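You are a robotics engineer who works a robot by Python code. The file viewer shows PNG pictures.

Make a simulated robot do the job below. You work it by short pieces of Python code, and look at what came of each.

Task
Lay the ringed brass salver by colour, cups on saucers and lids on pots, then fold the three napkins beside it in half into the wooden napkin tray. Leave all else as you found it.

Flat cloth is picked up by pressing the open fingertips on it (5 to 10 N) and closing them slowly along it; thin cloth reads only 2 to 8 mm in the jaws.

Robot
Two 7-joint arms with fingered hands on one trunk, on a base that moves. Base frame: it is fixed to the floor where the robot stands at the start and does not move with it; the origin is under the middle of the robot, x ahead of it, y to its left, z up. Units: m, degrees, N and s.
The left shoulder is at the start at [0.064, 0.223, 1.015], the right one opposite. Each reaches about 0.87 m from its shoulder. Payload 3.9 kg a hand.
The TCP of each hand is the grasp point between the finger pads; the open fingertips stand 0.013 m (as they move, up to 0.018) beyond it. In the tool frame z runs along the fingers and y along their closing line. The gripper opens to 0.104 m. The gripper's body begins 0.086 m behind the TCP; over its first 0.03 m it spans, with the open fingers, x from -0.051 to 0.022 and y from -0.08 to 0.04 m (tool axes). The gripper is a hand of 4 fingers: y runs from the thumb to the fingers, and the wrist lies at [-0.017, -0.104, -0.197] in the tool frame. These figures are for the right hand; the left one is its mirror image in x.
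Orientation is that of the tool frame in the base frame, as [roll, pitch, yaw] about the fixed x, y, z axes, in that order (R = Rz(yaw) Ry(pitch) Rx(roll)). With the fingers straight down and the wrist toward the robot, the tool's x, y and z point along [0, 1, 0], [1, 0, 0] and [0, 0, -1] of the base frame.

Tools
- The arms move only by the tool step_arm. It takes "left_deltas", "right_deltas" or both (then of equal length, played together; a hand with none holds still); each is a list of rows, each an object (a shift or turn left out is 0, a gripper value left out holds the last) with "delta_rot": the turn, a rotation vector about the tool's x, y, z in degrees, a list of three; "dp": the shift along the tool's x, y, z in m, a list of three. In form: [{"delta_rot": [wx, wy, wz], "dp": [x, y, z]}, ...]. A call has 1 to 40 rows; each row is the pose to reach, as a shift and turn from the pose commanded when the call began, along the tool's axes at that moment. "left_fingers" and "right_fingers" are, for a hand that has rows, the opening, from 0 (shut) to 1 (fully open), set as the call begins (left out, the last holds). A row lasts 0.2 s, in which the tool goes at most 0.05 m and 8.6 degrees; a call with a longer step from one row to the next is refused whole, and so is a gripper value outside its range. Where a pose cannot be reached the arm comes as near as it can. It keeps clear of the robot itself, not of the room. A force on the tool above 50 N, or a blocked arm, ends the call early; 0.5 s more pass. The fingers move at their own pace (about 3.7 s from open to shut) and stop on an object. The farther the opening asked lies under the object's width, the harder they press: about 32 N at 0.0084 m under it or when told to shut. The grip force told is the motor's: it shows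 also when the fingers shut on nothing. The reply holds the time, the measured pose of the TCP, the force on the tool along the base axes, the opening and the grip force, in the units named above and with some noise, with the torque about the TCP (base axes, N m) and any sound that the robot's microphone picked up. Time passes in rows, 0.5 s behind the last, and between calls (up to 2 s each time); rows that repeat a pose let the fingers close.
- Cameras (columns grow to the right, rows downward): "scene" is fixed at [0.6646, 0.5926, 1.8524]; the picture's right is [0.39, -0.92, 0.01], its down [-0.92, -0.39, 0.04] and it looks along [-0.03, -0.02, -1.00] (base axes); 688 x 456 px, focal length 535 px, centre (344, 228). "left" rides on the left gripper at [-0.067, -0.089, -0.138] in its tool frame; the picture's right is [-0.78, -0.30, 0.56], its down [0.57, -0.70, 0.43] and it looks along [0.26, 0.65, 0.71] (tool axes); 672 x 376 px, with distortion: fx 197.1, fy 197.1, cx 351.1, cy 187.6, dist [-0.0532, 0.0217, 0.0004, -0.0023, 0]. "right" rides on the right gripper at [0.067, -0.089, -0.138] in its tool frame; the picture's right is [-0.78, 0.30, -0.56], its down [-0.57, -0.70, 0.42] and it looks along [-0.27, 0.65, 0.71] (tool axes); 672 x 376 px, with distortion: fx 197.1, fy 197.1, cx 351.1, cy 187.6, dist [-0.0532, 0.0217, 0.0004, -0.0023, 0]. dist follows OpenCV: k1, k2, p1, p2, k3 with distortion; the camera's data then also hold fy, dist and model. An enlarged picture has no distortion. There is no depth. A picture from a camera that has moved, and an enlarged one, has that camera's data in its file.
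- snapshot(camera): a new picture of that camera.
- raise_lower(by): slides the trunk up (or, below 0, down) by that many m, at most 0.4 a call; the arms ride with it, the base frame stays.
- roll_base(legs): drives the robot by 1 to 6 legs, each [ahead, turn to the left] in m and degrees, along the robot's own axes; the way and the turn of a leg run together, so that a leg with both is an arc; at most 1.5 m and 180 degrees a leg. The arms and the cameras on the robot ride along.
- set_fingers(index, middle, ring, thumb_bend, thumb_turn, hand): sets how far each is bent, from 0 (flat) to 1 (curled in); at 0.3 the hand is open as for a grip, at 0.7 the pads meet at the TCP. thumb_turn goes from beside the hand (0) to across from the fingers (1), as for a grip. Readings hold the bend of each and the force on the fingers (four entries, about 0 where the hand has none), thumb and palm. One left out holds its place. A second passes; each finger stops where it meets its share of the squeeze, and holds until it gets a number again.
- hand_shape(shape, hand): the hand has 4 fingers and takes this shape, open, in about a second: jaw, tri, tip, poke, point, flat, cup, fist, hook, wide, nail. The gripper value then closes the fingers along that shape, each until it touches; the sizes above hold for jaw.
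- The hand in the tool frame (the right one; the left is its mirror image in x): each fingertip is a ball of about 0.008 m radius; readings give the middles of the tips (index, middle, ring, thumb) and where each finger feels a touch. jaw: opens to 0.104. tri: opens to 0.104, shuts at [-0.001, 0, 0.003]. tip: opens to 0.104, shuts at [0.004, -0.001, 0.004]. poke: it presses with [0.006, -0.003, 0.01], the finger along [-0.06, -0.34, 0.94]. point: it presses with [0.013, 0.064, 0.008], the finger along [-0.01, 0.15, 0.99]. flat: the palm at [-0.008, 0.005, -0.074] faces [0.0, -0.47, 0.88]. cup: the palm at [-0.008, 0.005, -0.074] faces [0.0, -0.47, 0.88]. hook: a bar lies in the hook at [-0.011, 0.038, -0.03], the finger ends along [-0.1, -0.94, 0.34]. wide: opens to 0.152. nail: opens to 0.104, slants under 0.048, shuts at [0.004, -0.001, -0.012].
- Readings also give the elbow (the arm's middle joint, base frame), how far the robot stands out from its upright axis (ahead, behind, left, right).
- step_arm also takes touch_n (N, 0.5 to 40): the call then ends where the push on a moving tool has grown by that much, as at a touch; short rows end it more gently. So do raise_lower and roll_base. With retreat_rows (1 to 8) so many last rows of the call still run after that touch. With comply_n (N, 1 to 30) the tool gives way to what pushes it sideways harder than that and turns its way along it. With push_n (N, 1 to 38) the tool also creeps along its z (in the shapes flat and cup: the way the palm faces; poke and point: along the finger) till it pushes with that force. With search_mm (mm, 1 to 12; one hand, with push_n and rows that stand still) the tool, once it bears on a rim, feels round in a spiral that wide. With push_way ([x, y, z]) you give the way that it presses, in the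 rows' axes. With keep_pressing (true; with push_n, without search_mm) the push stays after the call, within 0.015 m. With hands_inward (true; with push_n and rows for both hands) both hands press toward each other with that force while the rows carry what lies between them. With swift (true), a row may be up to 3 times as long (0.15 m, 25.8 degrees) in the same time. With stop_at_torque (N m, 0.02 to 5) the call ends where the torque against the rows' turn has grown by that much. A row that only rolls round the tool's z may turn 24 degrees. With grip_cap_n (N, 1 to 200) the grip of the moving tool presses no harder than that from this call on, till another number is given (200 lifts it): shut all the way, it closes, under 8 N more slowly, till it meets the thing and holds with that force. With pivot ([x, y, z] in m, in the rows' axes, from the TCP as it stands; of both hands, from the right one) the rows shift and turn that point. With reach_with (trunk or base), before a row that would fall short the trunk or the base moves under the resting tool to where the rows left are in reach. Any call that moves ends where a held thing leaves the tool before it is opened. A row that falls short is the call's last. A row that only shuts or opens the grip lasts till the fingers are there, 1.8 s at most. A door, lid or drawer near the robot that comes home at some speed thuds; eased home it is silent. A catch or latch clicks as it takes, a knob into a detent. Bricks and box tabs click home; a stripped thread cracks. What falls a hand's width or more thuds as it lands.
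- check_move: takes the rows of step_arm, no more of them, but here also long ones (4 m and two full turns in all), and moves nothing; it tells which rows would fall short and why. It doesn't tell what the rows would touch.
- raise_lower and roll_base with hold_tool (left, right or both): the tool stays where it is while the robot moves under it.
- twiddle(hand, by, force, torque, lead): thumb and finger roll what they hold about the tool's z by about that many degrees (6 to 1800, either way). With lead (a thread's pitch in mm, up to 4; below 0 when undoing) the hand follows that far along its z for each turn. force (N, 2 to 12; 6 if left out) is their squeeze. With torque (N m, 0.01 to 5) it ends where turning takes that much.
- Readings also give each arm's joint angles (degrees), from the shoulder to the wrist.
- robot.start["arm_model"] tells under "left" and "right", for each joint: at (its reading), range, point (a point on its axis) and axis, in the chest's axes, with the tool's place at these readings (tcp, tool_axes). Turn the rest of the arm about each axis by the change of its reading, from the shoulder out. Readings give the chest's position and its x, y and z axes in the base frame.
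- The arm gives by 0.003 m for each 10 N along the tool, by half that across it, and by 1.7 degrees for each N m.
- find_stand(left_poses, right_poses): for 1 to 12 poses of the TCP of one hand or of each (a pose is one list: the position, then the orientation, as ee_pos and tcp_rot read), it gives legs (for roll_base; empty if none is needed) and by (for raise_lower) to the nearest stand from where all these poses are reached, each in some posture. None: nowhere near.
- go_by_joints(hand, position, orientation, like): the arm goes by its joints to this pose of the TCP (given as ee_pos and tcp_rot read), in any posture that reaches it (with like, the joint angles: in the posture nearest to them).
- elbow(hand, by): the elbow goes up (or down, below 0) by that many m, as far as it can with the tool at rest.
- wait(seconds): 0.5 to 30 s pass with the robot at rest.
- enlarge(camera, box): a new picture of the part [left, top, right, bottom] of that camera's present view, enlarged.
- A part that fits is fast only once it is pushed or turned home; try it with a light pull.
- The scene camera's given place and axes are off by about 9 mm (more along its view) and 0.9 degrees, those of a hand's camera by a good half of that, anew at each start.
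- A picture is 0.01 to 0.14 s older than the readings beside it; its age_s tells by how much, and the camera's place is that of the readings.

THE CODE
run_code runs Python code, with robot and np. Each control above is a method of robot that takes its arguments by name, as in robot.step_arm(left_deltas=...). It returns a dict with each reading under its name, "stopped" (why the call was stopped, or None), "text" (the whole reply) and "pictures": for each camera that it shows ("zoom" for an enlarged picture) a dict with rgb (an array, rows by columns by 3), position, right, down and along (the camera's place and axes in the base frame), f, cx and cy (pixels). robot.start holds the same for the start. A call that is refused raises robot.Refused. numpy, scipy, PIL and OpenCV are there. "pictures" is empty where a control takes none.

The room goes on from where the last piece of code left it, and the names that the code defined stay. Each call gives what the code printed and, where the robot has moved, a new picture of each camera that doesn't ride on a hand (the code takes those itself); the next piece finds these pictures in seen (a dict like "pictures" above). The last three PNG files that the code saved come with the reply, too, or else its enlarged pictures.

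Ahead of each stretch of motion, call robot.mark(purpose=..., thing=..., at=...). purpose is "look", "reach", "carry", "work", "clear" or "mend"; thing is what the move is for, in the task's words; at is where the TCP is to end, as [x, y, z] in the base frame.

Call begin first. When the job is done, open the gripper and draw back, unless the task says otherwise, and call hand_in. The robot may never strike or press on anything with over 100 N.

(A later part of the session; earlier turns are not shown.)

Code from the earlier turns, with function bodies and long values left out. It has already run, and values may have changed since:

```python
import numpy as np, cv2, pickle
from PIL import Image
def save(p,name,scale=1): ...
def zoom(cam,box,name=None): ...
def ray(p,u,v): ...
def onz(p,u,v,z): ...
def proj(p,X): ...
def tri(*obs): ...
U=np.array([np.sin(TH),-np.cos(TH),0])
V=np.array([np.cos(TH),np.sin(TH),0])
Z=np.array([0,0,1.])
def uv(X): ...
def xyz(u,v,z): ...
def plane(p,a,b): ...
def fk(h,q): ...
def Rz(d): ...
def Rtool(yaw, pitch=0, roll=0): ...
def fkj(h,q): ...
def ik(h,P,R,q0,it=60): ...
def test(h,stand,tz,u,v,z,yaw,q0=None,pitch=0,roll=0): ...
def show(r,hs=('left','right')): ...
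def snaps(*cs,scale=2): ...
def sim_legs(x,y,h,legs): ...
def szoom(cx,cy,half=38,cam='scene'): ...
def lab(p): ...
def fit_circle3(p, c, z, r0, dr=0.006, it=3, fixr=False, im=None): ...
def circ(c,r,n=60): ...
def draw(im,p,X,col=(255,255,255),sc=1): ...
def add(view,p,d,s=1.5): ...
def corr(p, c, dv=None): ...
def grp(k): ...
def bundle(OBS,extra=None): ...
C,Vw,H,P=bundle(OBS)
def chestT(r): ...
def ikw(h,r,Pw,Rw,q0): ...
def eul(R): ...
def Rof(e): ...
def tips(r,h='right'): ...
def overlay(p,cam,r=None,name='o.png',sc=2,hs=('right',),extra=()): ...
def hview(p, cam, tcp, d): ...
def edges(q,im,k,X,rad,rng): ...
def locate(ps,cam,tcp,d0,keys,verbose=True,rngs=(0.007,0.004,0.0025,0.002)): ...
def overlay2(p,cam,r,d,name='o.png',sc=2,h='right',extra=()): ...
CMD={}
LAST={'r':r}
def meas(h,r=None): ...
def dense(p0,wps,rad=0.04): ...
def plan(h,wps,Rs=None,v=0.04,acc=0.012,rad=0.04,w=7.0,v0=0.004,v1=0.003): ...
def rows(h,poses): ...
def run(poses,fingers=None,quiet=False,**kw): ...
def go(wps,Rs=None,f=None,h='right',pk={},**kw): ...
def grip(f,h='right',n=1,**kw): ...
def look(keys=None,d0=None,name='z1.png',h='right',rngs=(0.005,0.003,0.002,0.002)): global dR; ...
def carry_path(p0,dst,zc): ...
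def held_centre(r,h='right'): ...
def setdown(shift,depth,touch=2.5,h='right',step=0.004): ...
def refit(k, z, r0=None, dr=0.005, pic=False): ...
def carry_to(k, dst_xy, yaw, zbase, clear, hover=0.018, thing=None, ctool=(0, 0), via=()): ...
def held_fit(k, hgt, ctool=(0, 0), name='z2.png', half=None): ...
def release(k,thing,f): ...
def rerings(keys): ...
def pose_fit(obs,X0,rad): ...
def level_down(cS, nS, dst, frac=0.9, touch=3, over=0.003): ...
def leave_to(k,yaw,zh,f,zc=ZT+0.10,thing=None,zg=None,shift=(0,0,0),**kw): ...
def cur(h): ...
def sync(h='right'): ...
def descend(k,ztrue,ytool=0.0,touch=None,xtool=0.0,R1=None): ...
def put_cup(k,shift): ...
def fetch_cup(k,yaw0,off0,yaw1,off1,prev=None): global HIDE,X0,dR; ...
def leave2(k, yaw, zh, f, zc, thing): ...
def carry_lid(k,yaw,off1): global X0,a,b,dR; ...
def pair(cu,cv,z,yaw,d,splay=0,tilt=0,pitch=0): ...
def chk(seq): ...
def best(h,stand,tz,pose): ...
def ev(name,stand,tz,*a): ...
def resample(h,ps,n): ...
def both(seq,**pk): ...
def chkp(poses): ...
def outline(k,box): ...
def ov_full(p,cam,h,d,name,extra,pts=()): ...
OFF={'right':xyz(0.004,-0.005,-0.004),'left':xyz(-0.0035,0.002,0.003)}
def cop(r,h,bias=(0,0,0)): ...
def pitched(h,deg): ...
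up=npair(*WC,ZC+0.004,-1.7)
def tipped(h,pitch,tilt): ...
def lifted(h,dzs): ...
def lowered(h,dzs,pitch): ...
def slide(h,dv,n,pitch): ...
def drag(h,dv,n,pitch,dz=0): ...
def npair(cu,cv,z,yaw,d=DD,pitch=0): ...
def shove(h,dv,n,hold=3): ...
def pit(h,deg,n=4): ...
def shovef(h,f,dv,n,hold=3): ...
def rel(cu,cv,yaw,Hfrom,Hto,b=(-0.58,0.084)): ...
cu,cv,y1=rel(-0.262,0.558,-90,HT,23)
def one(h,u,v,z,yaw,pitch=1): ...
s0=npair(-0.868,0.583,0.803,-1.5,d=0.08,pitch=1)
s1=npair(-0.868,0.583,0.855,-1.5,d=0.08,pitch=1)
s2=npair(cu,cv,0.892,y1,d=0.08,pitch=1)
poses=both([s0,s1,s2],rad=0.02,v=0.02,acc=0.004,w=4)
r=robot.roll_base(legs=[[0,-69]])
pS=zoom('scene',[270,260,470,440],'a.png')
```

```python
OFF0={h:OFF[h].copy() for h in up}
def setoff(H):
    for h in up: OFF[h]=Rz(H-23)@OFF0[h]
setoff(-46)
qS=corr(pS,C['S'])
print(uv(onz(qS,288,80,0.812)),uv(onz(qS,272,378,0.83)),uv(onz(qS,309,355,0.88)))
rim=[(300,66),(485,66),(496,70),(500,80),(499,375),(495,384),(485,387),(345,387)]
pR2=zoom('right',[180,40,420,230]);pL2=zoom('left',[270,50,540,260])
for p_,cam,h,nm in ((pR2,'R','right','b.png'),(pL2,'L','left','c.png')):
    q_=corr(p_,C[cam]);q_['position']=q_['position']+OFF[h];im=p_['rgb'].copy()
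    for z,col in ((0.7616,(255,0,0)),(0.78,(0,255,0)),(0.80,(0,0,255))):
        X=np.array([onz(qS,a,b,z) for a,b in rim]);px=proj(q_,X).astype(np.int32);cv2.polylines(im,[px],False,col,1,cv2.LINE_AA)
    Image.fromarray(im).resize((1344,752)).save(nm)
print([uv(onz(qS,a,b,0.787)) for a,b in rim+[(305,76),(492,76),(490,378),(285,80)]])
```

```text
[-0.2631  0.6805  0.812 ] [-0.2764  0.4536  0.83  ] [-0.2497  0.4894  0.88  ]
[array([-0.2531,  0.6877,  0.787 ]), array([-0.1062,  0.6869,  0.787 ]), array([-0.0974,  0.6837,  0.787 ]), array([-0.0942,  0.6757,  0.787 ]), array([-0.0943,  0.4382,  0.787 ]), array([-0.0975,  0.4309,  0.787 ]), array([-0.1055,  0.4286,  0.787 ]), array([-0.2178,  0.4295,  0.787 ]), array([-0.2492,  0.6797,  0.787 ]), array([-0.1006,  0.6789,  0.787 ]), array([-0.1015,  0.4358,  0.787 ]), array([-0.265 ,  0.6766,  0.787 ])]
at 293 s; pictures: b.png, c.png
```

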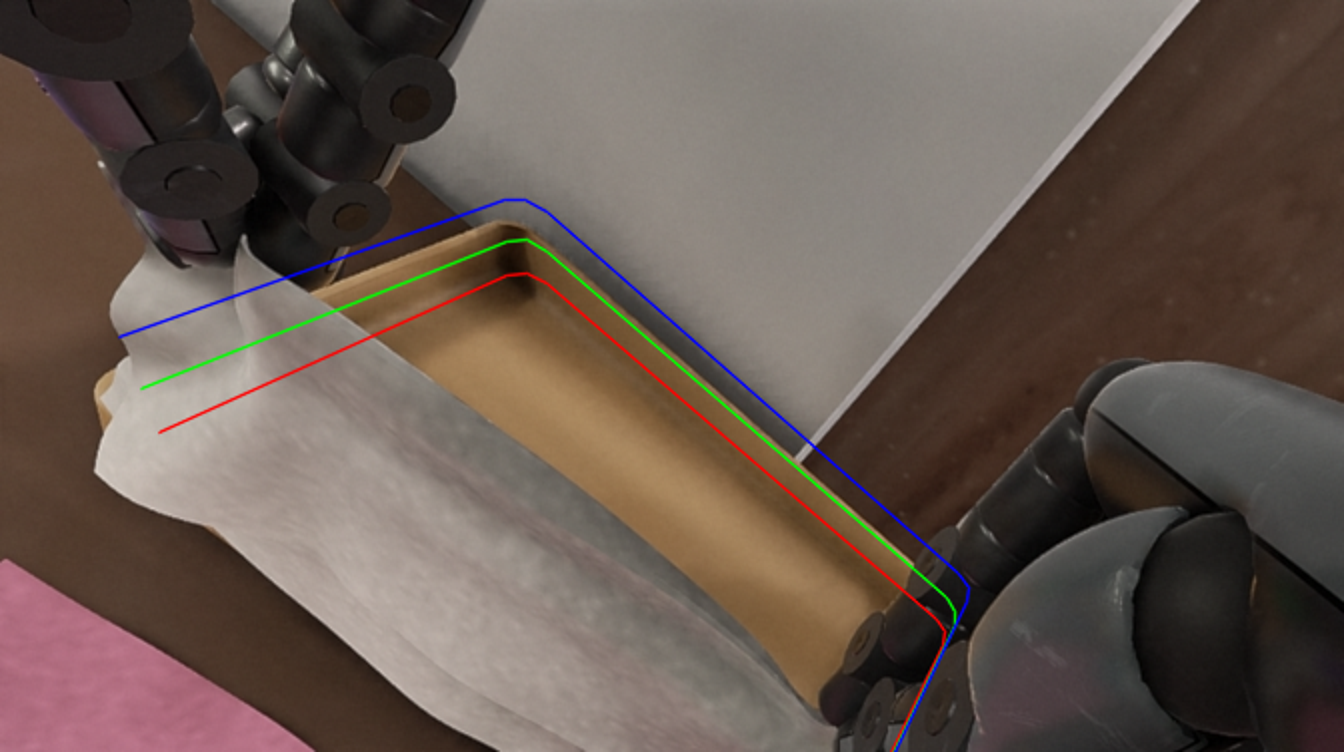

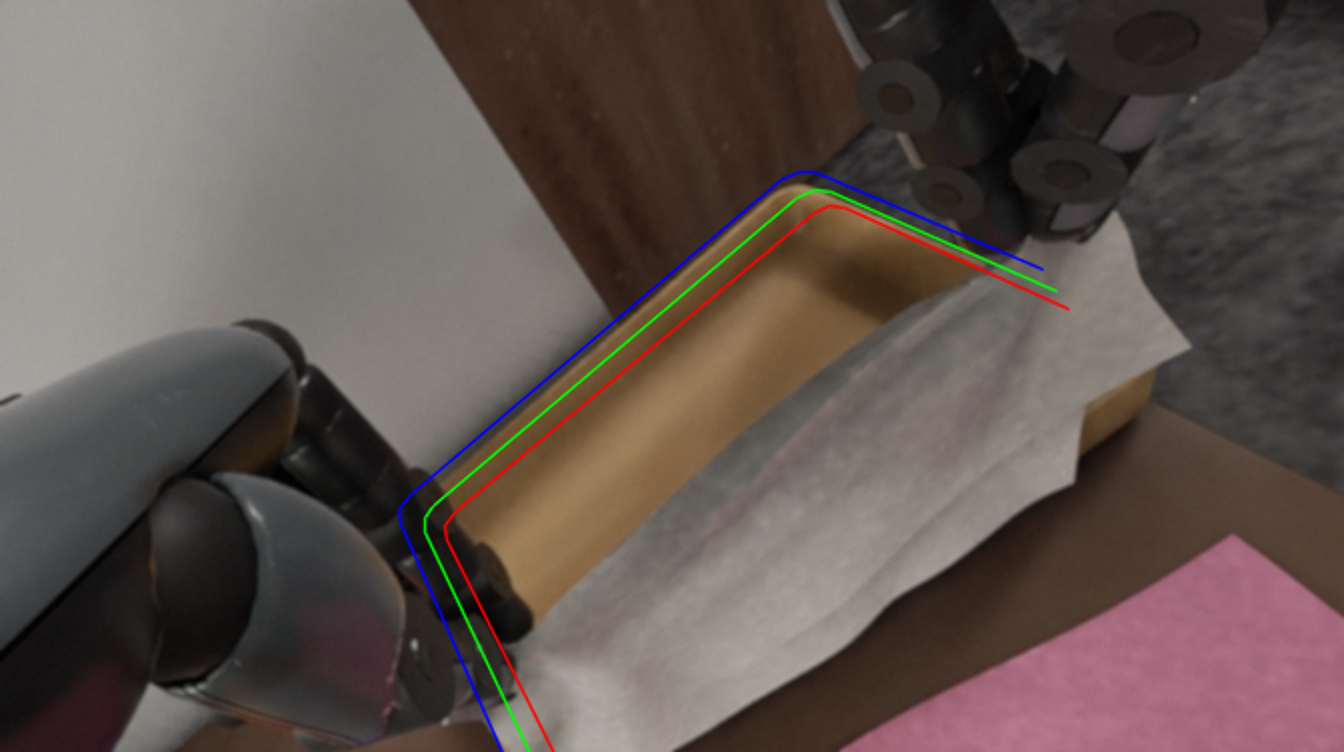

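```python
cvT=0.552
seq=[npair(-0.298,cvT,0.886,-90,d=0.08,pitch=6),npair(-0.306,cvT,0.858,-90,d=0.08,pitch=6),npair(-0.255,cvT,0.842,-90,d=0.08,pitch=3),npair(-0.225,cvT,0.832,-90,d=0.08,pitch=2)]
poses=both(seq,rad=0.015,v=0.014,acc=0.004,w=4);print(len(poses['left']))
if chkp(poses): r=run(poses)
pR=zoom('right',[60,30,460,330],'b.png');pL=zoom('left',[220,30,620,330],'c.png');pS=zoom('scene',[300,270,460,430],'a.png')
```

```text
13
['every row is in reach']
stopped None t 296.3 base [-0.1485, 0.5658, -22.6] chest [-0.1517, 0.5641, 1.2208]
left uvz [-0.2258  0.6284  0.8286] rot [177.6, 1.3, 15.8] F [-0.8, 0.1, 0.0] w 0.0 grip 31.5 ff [0.0, 0.0, 0.1, 0.1, 0.1, 0.0] 
   q [33.1, 39.0, -36.7, 86.1, 64.7, -54.8, -20.9] elbow [-0.66  0.52  1.04]
right uvz [-0.2219  0.4782  0.8353] rot [177.3, -1.2, 30.1] F [0.6, 0.2, 0.0] w 0.0 grip 32.2 ff [0.1, 0.0, 0.1, 0.0, 0.0, 0.1] 
   q [36.0, 6.5, -62.5, 85.0, -4.4, -103.0, 102.6] elbow [-0.25  0.11  0.99]
  >> ["left joints allow a turn about the tool's z of: [60.0, -10.0]", "right joints allow a turn about the tool's z of: [30.0, -240.0]"]
at 296 s; pictures: scene, b.png, c.png, a.png
```

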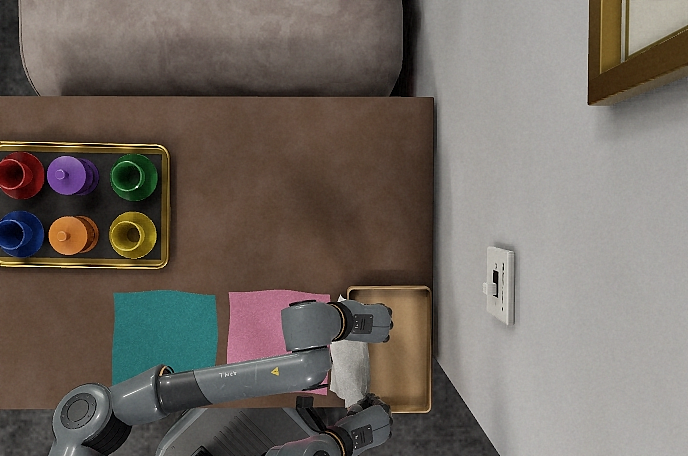

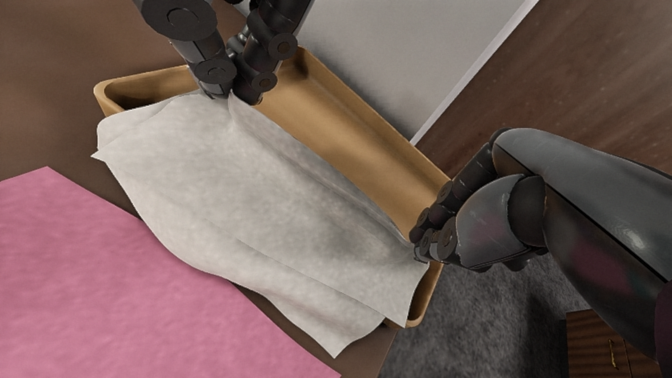

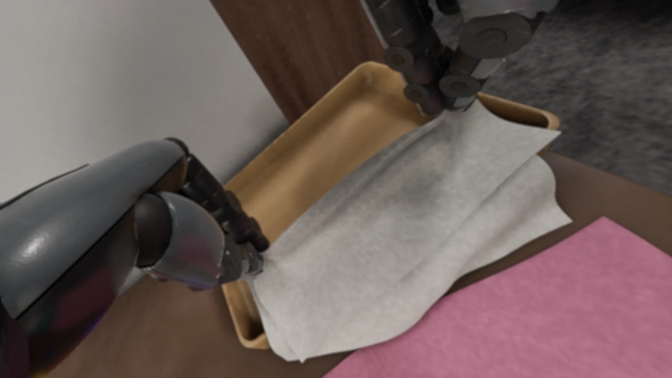

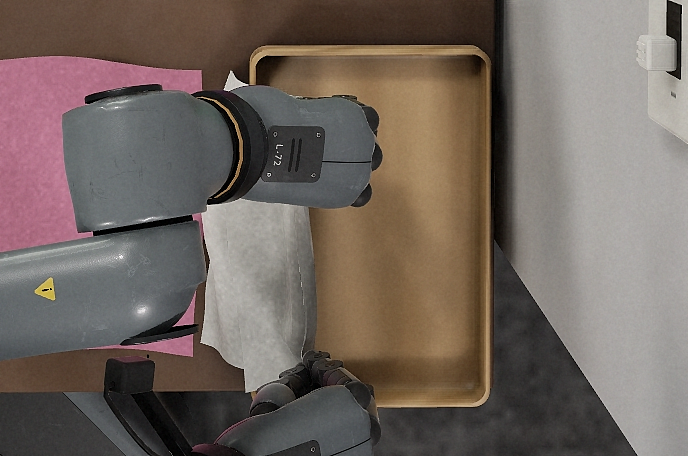

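```python
def hq(p,h):
    q=corr(p,C[h[0].upper()]);q['position']=q['position']+OFF[h];return q
qS,qR,qL=corr(pS,C['S']),hq(pR,'right'),hq(pL,'left')
for n,(a,b,c) in dict(topR=((245,393),(404,327),(561,131)),botR=((201,341),(334,358),(571,220)),botL=((231,70),(91,156),(302,362))).items():
    print(n,[(uv(x),e_) for x,e_ in [tri((qR,*b),(qL,*c),(qS,*a)),tri((qR,*b),(qS,*a)),tri((qL,*c),(qS,*a))]])
pR=zoom('right',[280,160,420,300],'b.png');pL=zoom('left',[420,50,600,200],'c.png')
```

```text
topR [(array([-0.2679,  0.4437,  0.7909]), [0.0026, 0.0023, 0.0023]), (array([-0.2684,  0.4419,  0.7866]), [0.0021, 0.0021]), (array([-0.2673,  0.4432,  0.7922]), [0.0019, 0.0019])]
botR [(array([-0.3006,  0.4688,  0.7563]), [0.0023, 0.0015, 0.0018]), (array([-0.3012,  0.4685,  0.7556]), [0.0019, 0.0019]), (array([-0.2995,  0.4663,  0.7523]), [0.001, 0.001])]
botL [(array([-0.2828,  0.6669,  0.7592]), [0.0039, 0.0021, 0.0052]), (array([-0.2821,  0.6674,  0.7603]), [0.0045, 0.0045]), (array([-0.2807,  0.6664,  0.7545]), [0.0032, 0.0032])]
at 296 s; pictures: b.png, c.png
```

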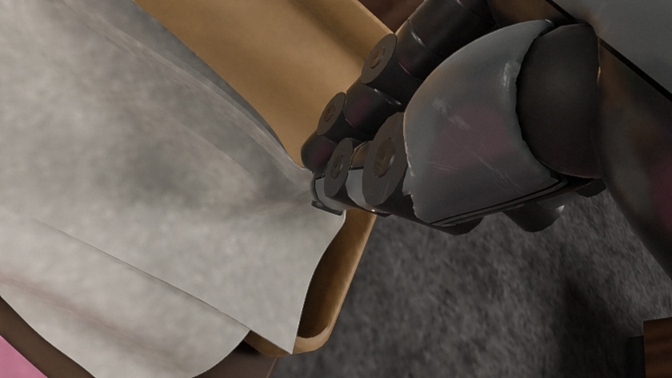

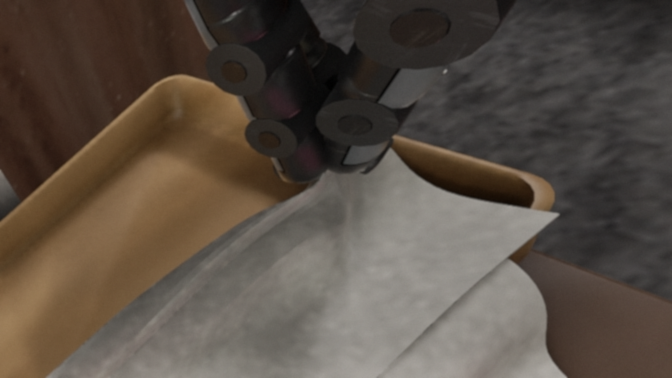

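```python
seq=[npair(-0.20,cvT,0.815,-88,d=0.08,pitch=2),npair(-0.172,cvT+0.001,0.80,-84,d=0.08,pitch=1),npair(-0.147,cvT+0.002,0.789,-80,d=0.08,pitch=1)]
poses=both(seq,rad=0.015,v=0.010,acc=0.004,w=4);print(len(poses['left']))
if chkp(poses): r=run(poses)
pR=zoom('right',[60,30,460,330],'b.png');pL=zoom('left',[220,30,620,330],'c.png');pS=zoom('scene',[300,270,460,430],'a.png')
```

```text
12
['every row is in reach']
stopped None t 299.4 base [-0.1485, 0.5658, -22.7] chest [-0.1519, 0.5642, 1.2208]
left uvz [-0.1615  0.6293  0.7857] rot [179.0, 1.3, 26.1] F [-0.5, -0.1, -0.1] w 0.0 grip 32.3 ff [0.0, 0.1, 0.0, 0.0, 0.1, 0.0] 
   q [40.2, 26.4, -41.8, 67.7, 53.5, -48.0, -10.3] elbow [-0.59  0.5   1.04]
right uvz [-0.1303  0.4816  0.7935] rot [178.4, -1.3, 40.0] F [0.3, 0.4, 0.3] w 0.0 grip 32.3 ff [0.0, 0.0, 0.0, 0.1, 0.1, 0.0] 
   q [36.7, 15.6, -59.7, 79.4, 0.5, -83.2, 92.0] elbow [-0.21  0.08  1.  ]
  >> ["left joints allow a turn about the tool's z of: [30.0, -10.0]", "right joints allow a turn about the tool's z of: [40.0, -150.0]"]
at 299 s; pictures: scene, b.png, c.png, a.png
```

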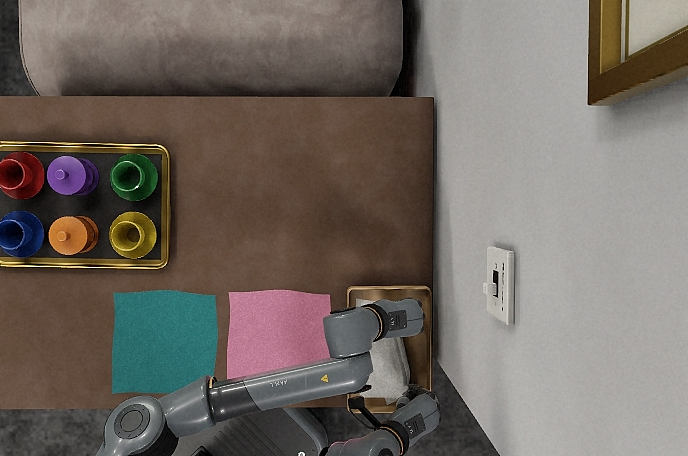

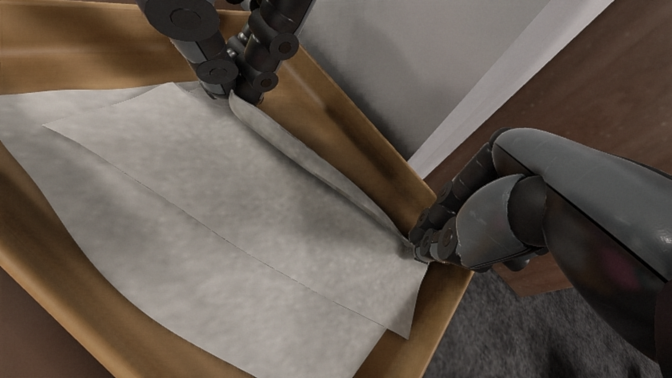

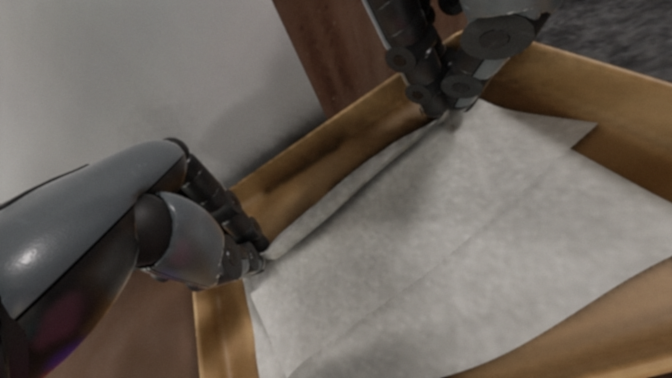

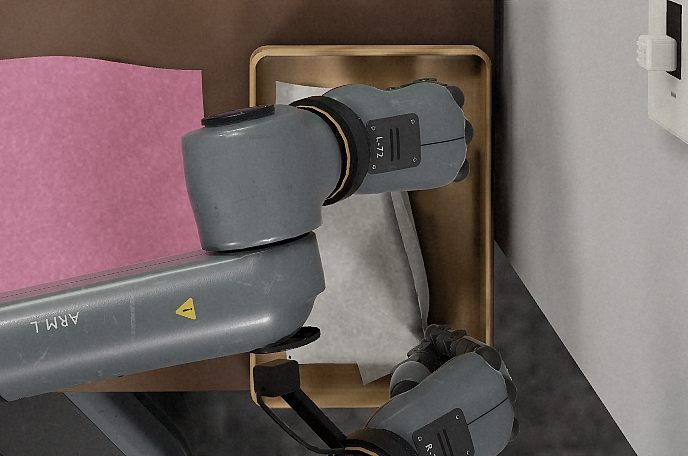

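```python
pR=zoom('right',[0,30,460,376],'b.png');pL=zoom('left',[200,30,672,376],'c.png')
qS,qR,qL=corr(pS,C['S']),hq(pR,'right'),hq(pL,'left')
def grid(p,q,z,name,us=np.arange(-0.26,-0.09,0.02),vs=np.arange(0.44,0.69,0.04),sc=2):
    im=cv2.resize(p['rgb'],None,fx=sc,fy=sc,interpolation=cv2.INTER_CUBIC)
    for u in us:
        px=(proj(q,np.array([xyz(u,v,z) for v in np.linspace(vs[0],vs[-1],20)]))*sc).astype(np.int32);cv2.polylines(im,[px],False,(0,0,255),1,cv2.LINE_AA);cv2.putText(im,f'{u:.2f}',tuple(int(a) for a in px[9]),0,0.45,(255,0,0),1)
    for v in vs:
        px=(proj(q,np.array([xyz(u,v,z) for u in np.linspace(us[0],us[-1],20)]))*sc).astype(np.int32);cv2.polylines(im,[px],False,(0,160,0),1,cv2.LINE_AA);cv2.putText(im,f'{v:.2f}',tuple(int(a) for a in px[4]),0,0.45,(0,100,0),1)
    Image.fromarray(im).save(name)
grid(pR,qR,0.770,'b.png');grid(pL,qL,0.770,'c.png');grid(pS,qS,0.770,'a.png')
```

```text
at 299 s; pictures: b.png, c.png, a.png
```

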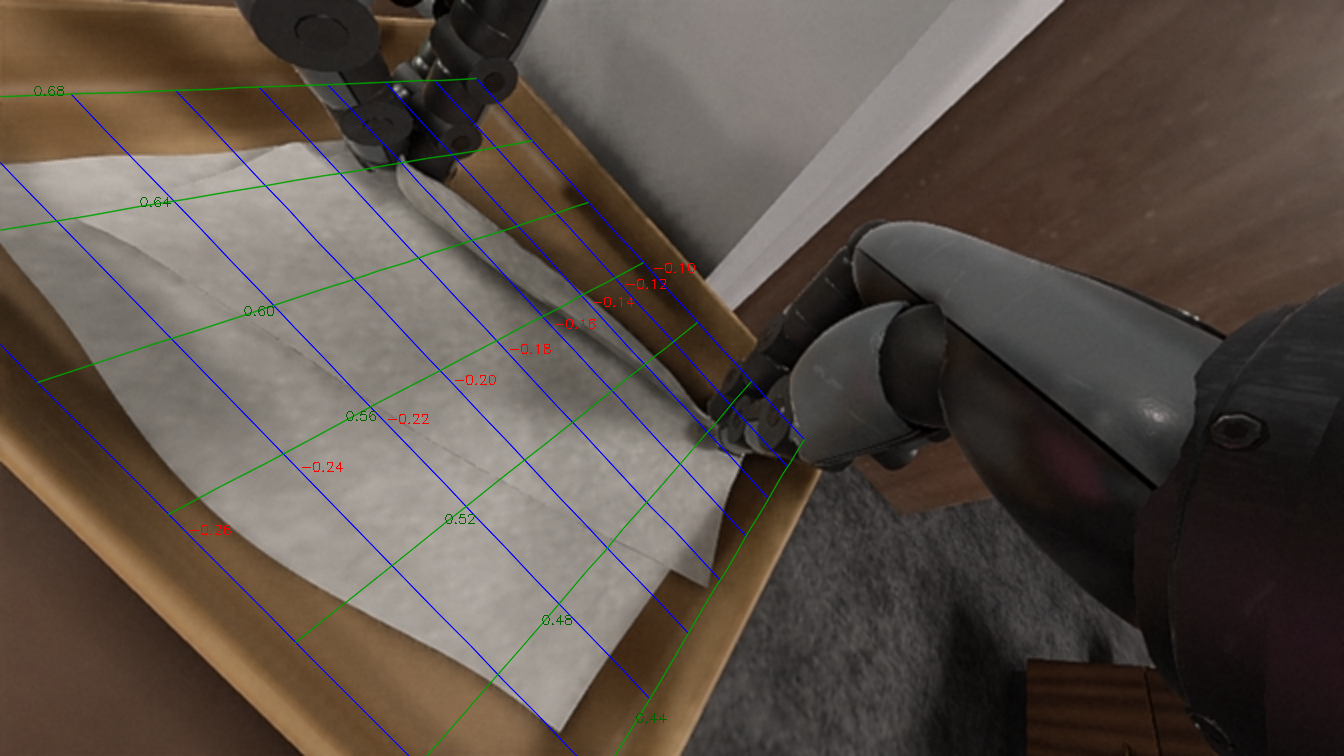

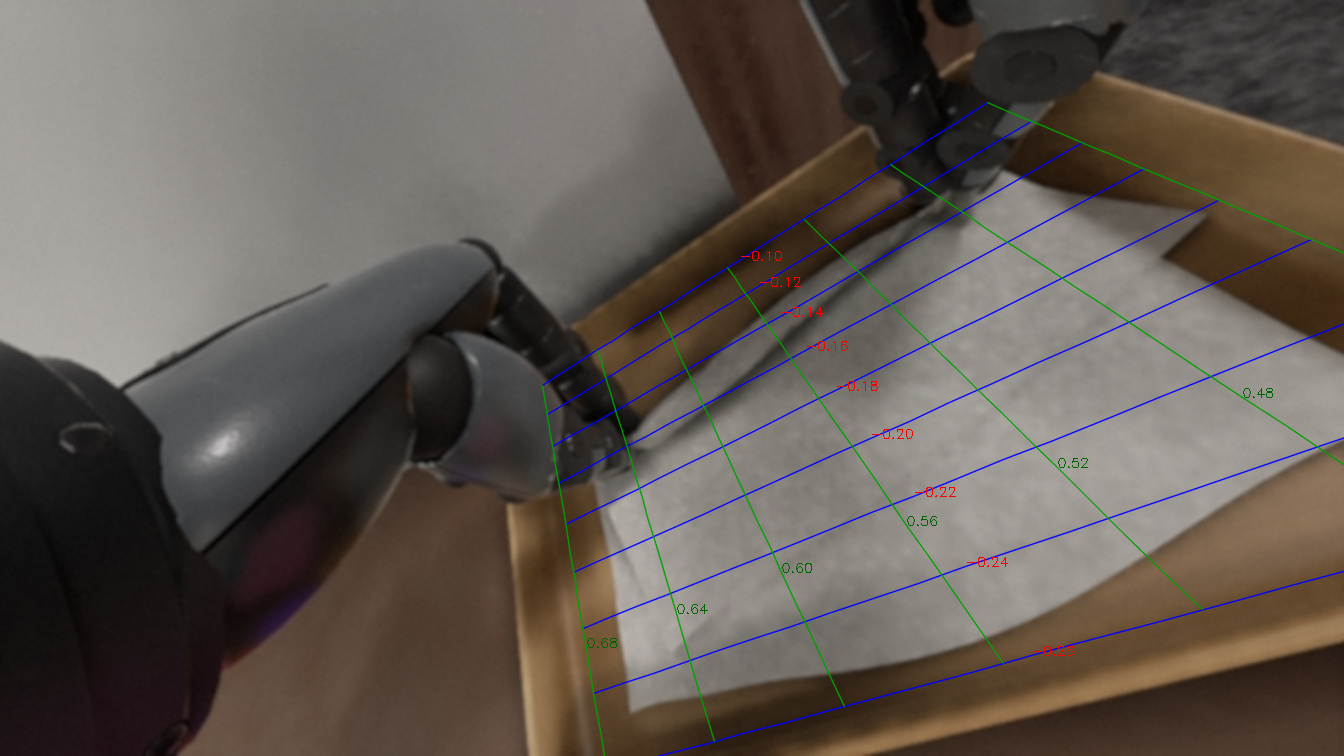

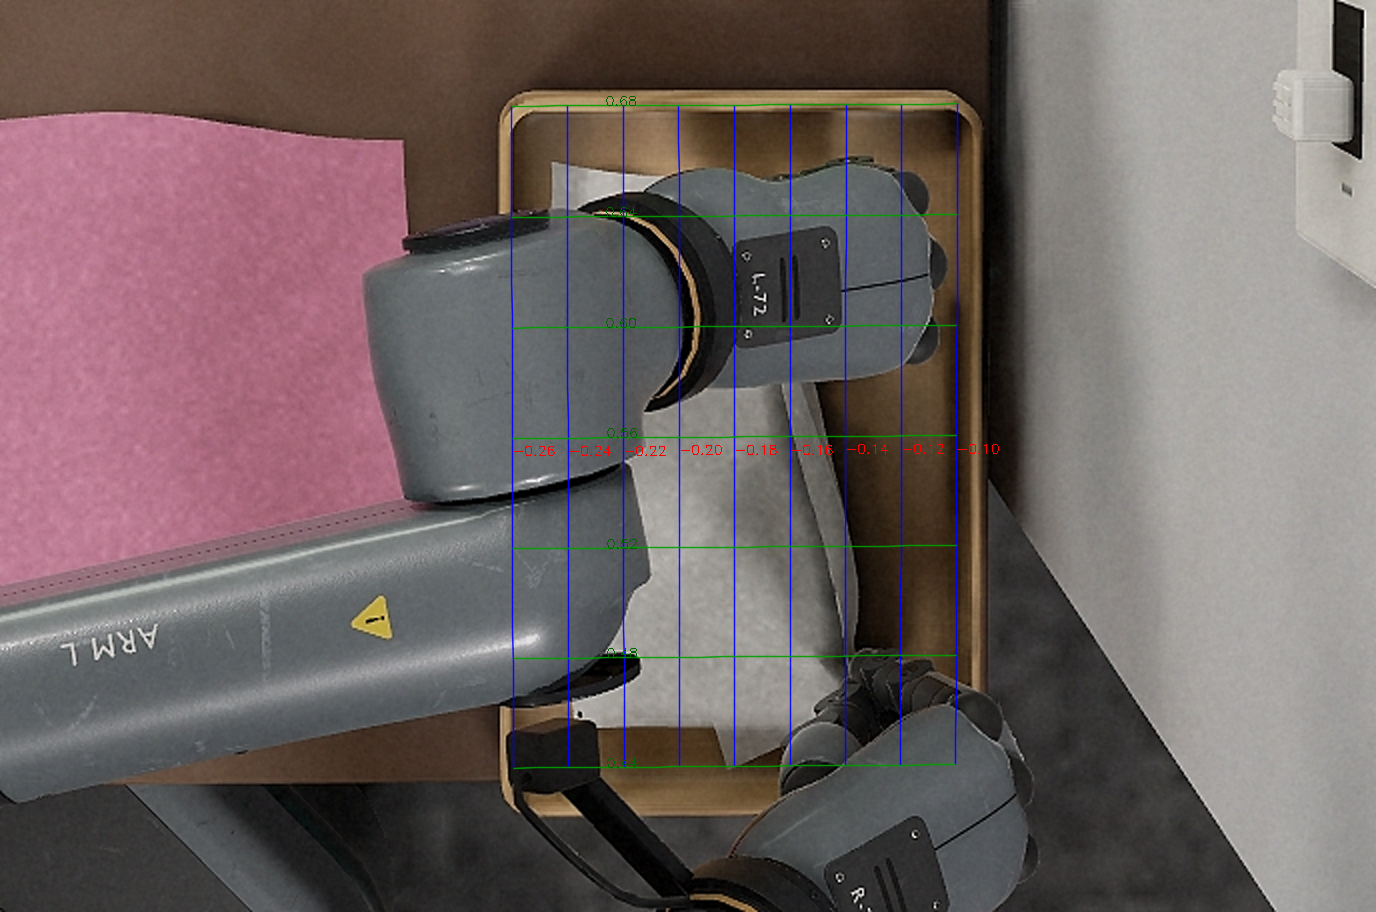

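```python
robot.mark(purpose='clear',thing='white napkin',at=xyz(-0.15,0.555,0.83).tolist())
pl,Rl=cur('left');pr,Rr_=cur('right')
L=[pl,pl,pl+U*0.002,pl+U*0.005+Z*0.001,pl+U*0.011+Z*0.003,pl+U*0.018+Z*0.007,pl+U*0.023+Z*0.014,pl+U*0.022+Z*0.025,pl+U*0.014+Z*0.036,pl+U*0.005+Z*0.042]
R_=[pr,pr-U*0.002,pr-U*0.004,pr-U*0.006+Z*0.001,pr-U*0.007+Z*0.004,pr-U*0.007+Z*0.009,pr-U*0.006+Z*0.016,pr-U*0.006+Z*0.026,pr-U*0.008+Z*0.036,pr-U*0.012+Z*0.042]
poses={'left':[(p,Rl) for p in L],'right':[(p,Rr_) for p in R_]}
if chkp(poses): r=run(poses,fingers={'left':0.22,'right':0.22})
pR=zoom('right',[0,30,460,376],'b.png');pL=zoom('left',[200,30,672,376],'c.png');pS=zoom('scene',[300,270,460,430],'a.png')
```

```text
['every row is in reach']
stopped None t 302.6 base [-0.1485, 0.5658, -22.6] chest [-0.1517, 0.5639, 1.2207]
left uvz [-0.1567  0.6293  0.828 ] rot [179.0, 1.2, 26.1] F [-0.2, 0.3, 0.2] w 0.0237 grip 0.0 ff [0.0, 0.0, 0.0, 0.0, 0.0, 0.0] 
   q [41.4, 28.5, -40.2, 73.3, 52.9, -52.9, -7.0] elbow [-0.59  0.51  1.04]
right uvz [-0.1414  0.4812  0.8353] rot [178.3, -1.2, 40.0] F [0.5, 0.1, -0.2] w 0.024 grip 0.2 ff [0.1, 0.0, 0.0, 0.0, 0.0, 0.1] 
   q [37.6, 16.3, -58.0, 86.3, 1.4, -90.0, 90.3] elbow [-0.2   0.08  1.01]
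  >> ["left joints allow a turn about the tool's z of: [40.0, -10.0]", "right joints allow a turn about the tool's z of: [40.0, -170.0]"]
at 303 s; pictures: scene, b.png, c.png, a.png
```

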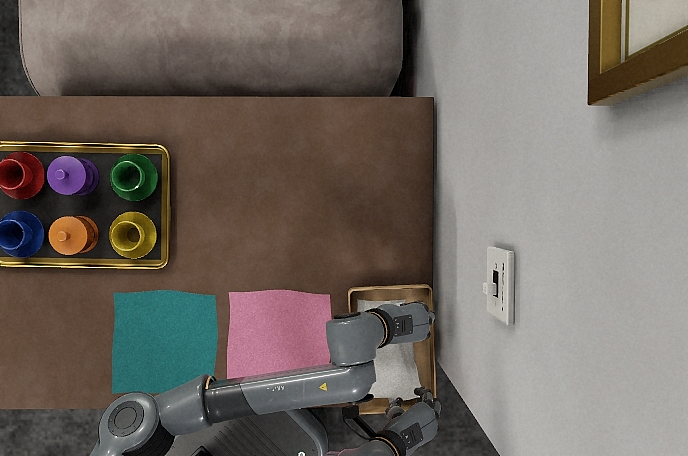

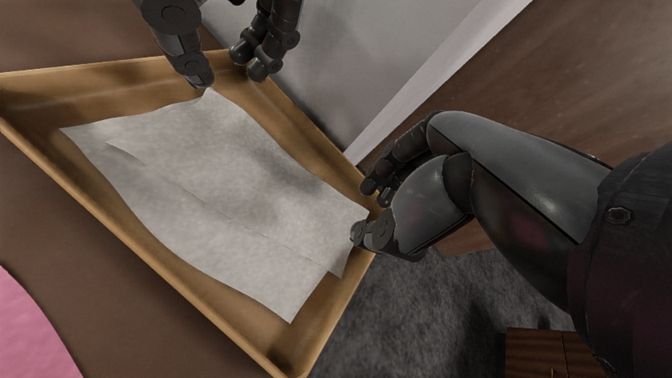

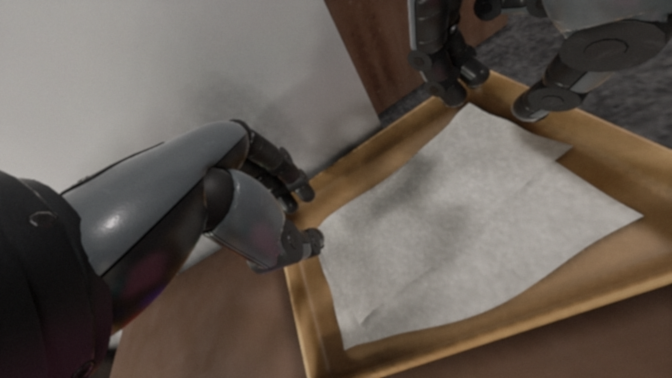

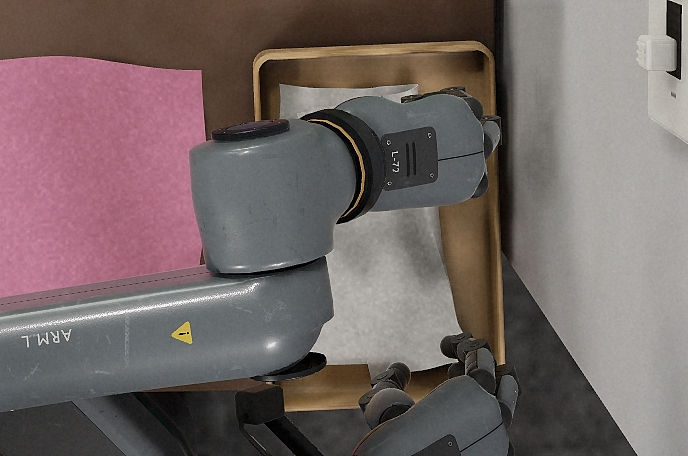

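```python
qS,qR,qL=corr(pS,C['S']),hq(pR,'right'),hq(pL,'left')
for n,px in dict(topF=(106,143),topN=(342,278),botF=(60,129),botN=(291,323),foldF=(209,88),foldN=(370,211)).items(): print(n,uv(onz(qR,*px,0.770)))
for n,px in dict(topF=(358,330),topN=(573,148),botF=(345,350),botN=(643,215),foldN=(468,102)).items(): print(n,uv(onz(qL,*px,0.770)))
print('tray',[uv(onz(qS,*px,0.79)) for px in [(253,65),(265,50),(478,41),(494,55),(506,360),(290,411)]],uv(onz(qS,280,85,0.77)),uv(onz(qS,418,84,0.77)))
grid(pR,qR,0.770,'b.png')
```

```text
topF [-0.2339  0.6396  0.77  ]
topN [-0.1785  0.4427  0.77  ]
botF [-0.2459  0.6582  0.77  ]
botN [-0.2288  0.4552  0.77  ]
foldF [-0.1465  0.6674  0.77  ]
foldN [-0.1011  0.4616  0.77  ]
topF [-0.2357  0.648   0.77  ]
topN [-0.1771  0.4465  0.77  ]
botF [-0.2451  0.6641  0.77  ]
botN [-0.2272  0.4578  0.77  ]
foldN [-0.0953  0.4604  0.77  ]
tray [array([-0.2624,  0.6746,  0.79  ]), array([-0.2539,  0.6851,  0.79  ]), array([-0.104 ,  0.6907,  0.79  ]), array([-0.0927,  0.6808,  0.79  ]), array([-0.0835,  0.4633,  0.79  ]), array([-0.2369,  0.4279,  0.79  ])] [-0.2427  0.6569  0.77  ] [-0.1436  0.6571  0.77  ]
at 303 s; pictures: b.png
```

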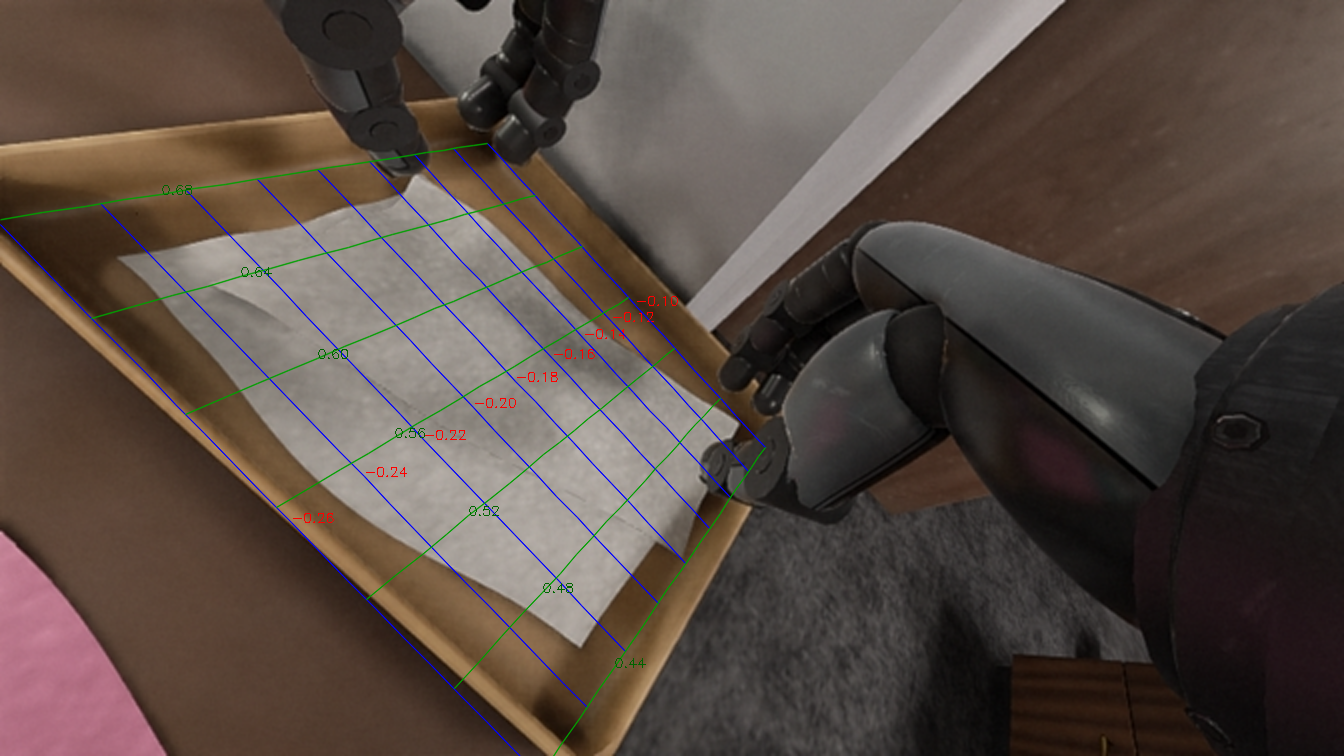

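```python
robot.mark(purpose='work',thing='white napkin',at=xyz(-0.283,0.482,0.785).tolist())
R1=one('right',-0.215,0.460,0.832,-80,pitch=-2.5);R2=one('right',-0.2324,0.4566,0.815,-80,pitch=-2.5);R3=one('right',-0.2324,0.4566,0.789,-80,pitch=-2.5)
L1=one('left',-0.25,0.65,0.835,-84);L2=one('left',-0.28,0.655,0.835,-86);L3=one('left',-0.30,0.66,0.835,-88)
pa=both([{'left':L1,'right':R1},{'left':L2,'right':R2}],rad=0.015,v=0.010,acc=0.004);n=len(pa['left']);print(n)
pa={'left':pa['left']+[(L2[0]+(L3[0]-L2[0])*k/4,L3[1]) for k in (1,2,3,4)],'right':pa['right']+[(R2[0]+(R3[0]-R2[0])*k,R3[1]) for k in (0.25,0.6,0.88,1)]}
if chkp(pa): r=run(pa,fingers={'left':1,'right':1})
print([uv(t+OFF['right']) for t in tips(r,'right')])
pR=zoom('right',[100,30,500,330],'b.png');pL=zoom('left',[300,0,672,280],'c.png');pS=zoom('scene',[300,270,460,430],'a.png')
```

```text
14
['every row is in reach']
stopped None t 306.7 base [-0.1485, 0.5658, -22.6] chest [-0.1518, 0.5645, 1.2202]
left uvz [-0.3013  0.6562  0.832 ] rot [179.1, 1.1, 18.1] F [-0.1, 0.1, 0.0] w 0.0966 grip 0.0 ff [0.1, 0.1, 0.0, 0.1, 0.1, 0.1] 
   q [24.4, 47.7, -30.3, 94.5, 67.7, -56.7, -22.3] elbow [-0.72  0.52  1.05]
right uvz [-0.2294  0.4622  0.7928] rot [-178.6, -1.3, 40.1] F [0.1, 0.0, -0.2] w 0.1014 grip 0.0 ff [0.0, 0.1, 0.1, 0.0, 0.1, 0.1] 
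   q [32.1, 12.4, -65.0, 88.9, -1.6, -93.1, 97.4] elbow [-0.24  0.08  0.98]
  >> ["left joints allow a turn about the tool's z of: [100.0, -70.0]", "right joints allow a turn about the tool's z of: [50.0, -210.0]"]
[array([-0.1802,  0.4854,  0.7859]), array([-0.1723,  0.4639,  0.7831]), array([-0.2284,  0.4249,  0.8418]), array([-0.2894,  0.4387,  0.7895])]
at 307 s; pictures: scene, b.png, c.png, a.png
```

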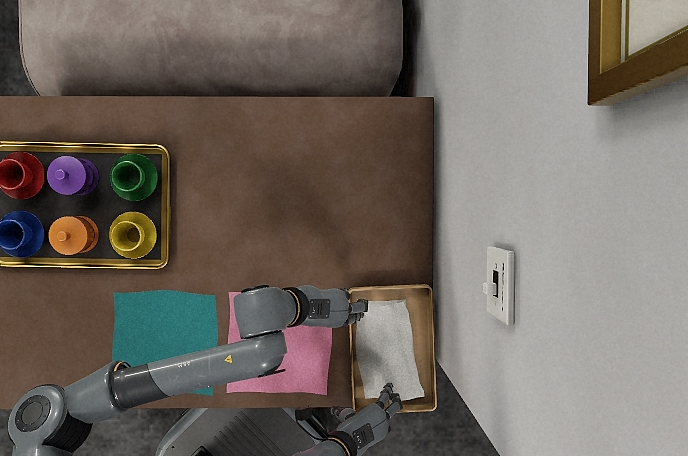

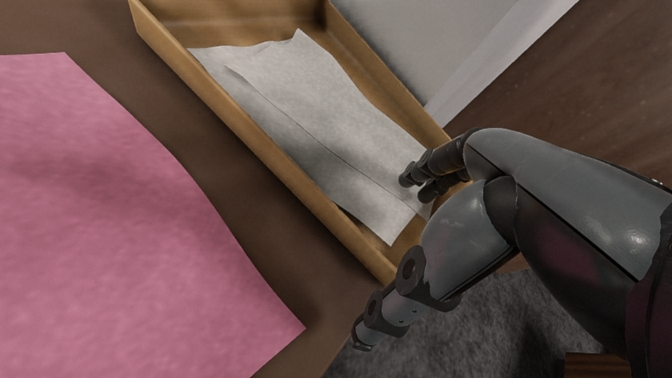

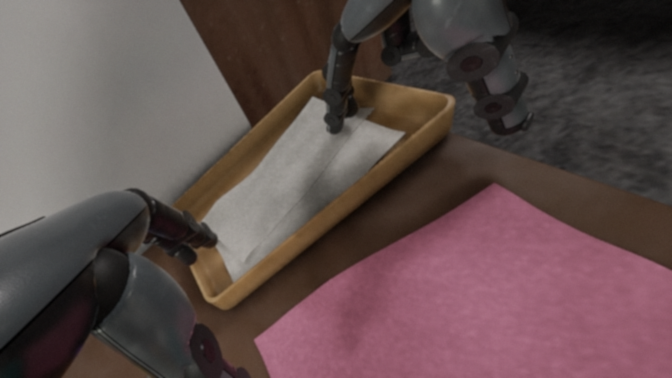

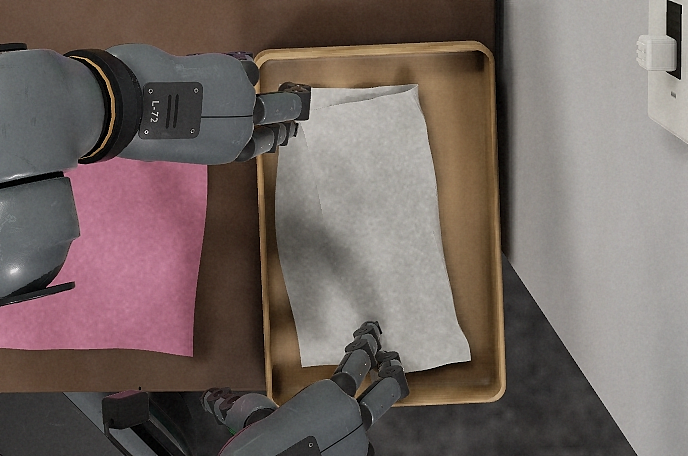

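```python
r=run({'right':[cur('right')]*6},push_n=2.0)
print([uv(t+OFF['right']) for t in tips(r,'right')])
p0,R0=cur('right');piv=np.array([-0.005,0.059,0.01])
def dragp(p0,R0,dvec,dyaw,n):
    c=p0+R0@piv;out=[]
    for i in range(1,n+1):
        R1=Rz(dyaw*i/n)@R0;out.append((c+dvec*i/n-R1@piv,R1))
    return out
r=run({'right':dragp(p0,R0,-U*0.026+V*0.005,-6,7)},push_n=2.0)
print([uv(t+OFF['right']) for t in tips(r,'right')])
pR=zoom('right',[100,30,500,330],'b.png');pL=zoom('left',[380,40,620,240],'c.png');pS=zoom('scene',[300,270,460,430],'a.png')
```

```text
stopped None t 310.8 base [-0.1485, 0.5658, -22.7] chest [-0.1518, 0.5643, 1.2202]
right uvz [-0.2301  0.463   0.7879] rot [-178.5, -1.3, 40.1] F [0.4, 0.1, 0.0] w 0.1014 grip 0.1 ff [0.0, 0.0, 0.1, 0.0, 0.0, 0.0] 
   q [32.0, 12.2, -65.3, 88.1, -1.8, -92.5, 97.7] elbow [-0.24  0.08  0.98]
  >> ["right joints allow a turn about the tool's z of: [50.0, -200.0]"]
[array([-0.1808,  0.4863,  0.7809]), array([-0.173 ,  0.4647,  0.7781]), array([-0.229 ,  0.4257,  0.837 ]), array([-0.29  ,  0.4395,  0.7847])]
stopped None t 312.6 base [-0.1485, 0.5658, -22.7] chest [-0.1517, 0.5645, 1.2201]
right uvz [-0.2568  0.4737  0.7844] rot [-178.7, -1.3, 34.0] F [0.3, -0.6, 1.7] w 0.1011 grip 0.1 ff [0.0, 0.1, 0.1, 0.1, 0.0, 0.1] 
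   q [32.4, 5.5, -65.9, 82.3, -3.7, -96.5, 103.5] elbow [-0.26  0.1   0.98]
  >> ["right joints allow a turn about the tool's z of: [30.0, -110.0]"]
[array([-0.2048,  0.4912,  0.7776]), array([-0.1993,  0.4689,  0.7748]), array([-0.2593,  0.4361,  0.8334]), array([-0.32  ,  0.4569,  0.7808])]
at 313 s; pictures: scene, b.png, c.png, a.png
```

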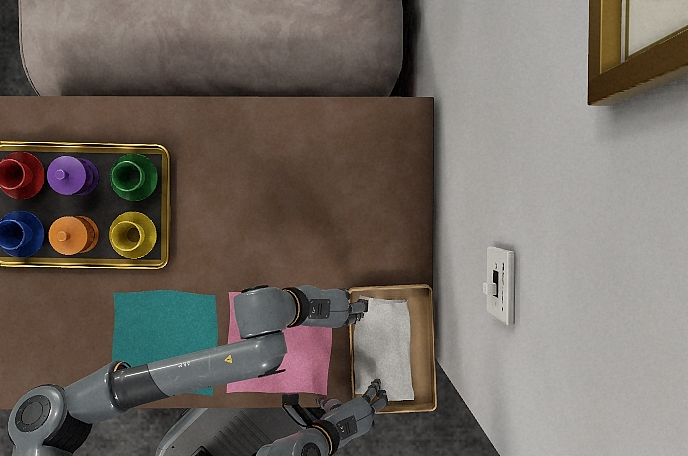

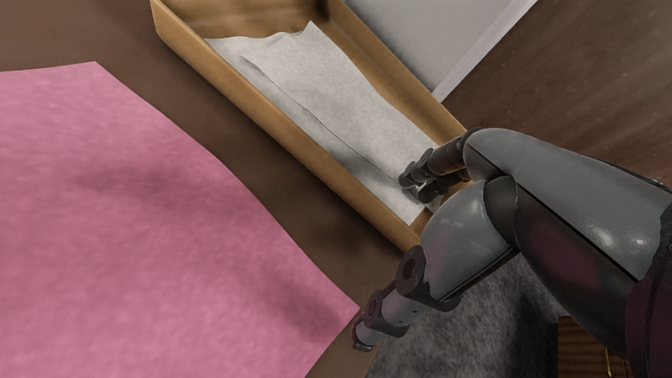

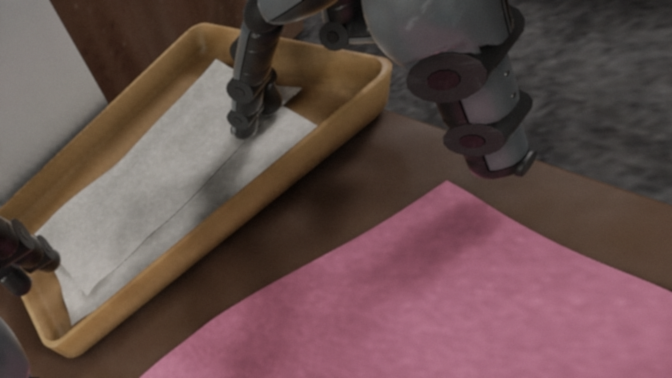

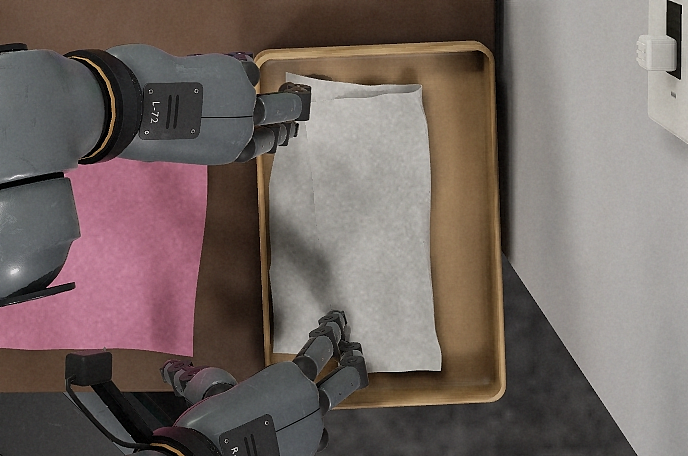

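```python
pS=zoom('scene',[345,370,425,420]);pL=zoom('left',[440,50,540,125]);pR=zoom('right',[330,150,430,230])
qS,qR,qL=corr(pS,C['S']),hq(pR,'right'),hq(pL,'left')
us=np.arange(-0.25,-0.115,0.01);vs=np.arange(0.43,0.495,0.01)
grid(pS,qS,0.769,'a.png',us,vs);grid(pR,qR,0.769,'b.png',us,vs);grid(pL,qL,0.769,'c.png',us,vs)
```

```text
at 315 s; pictures: a.png, b.png, c.png
```

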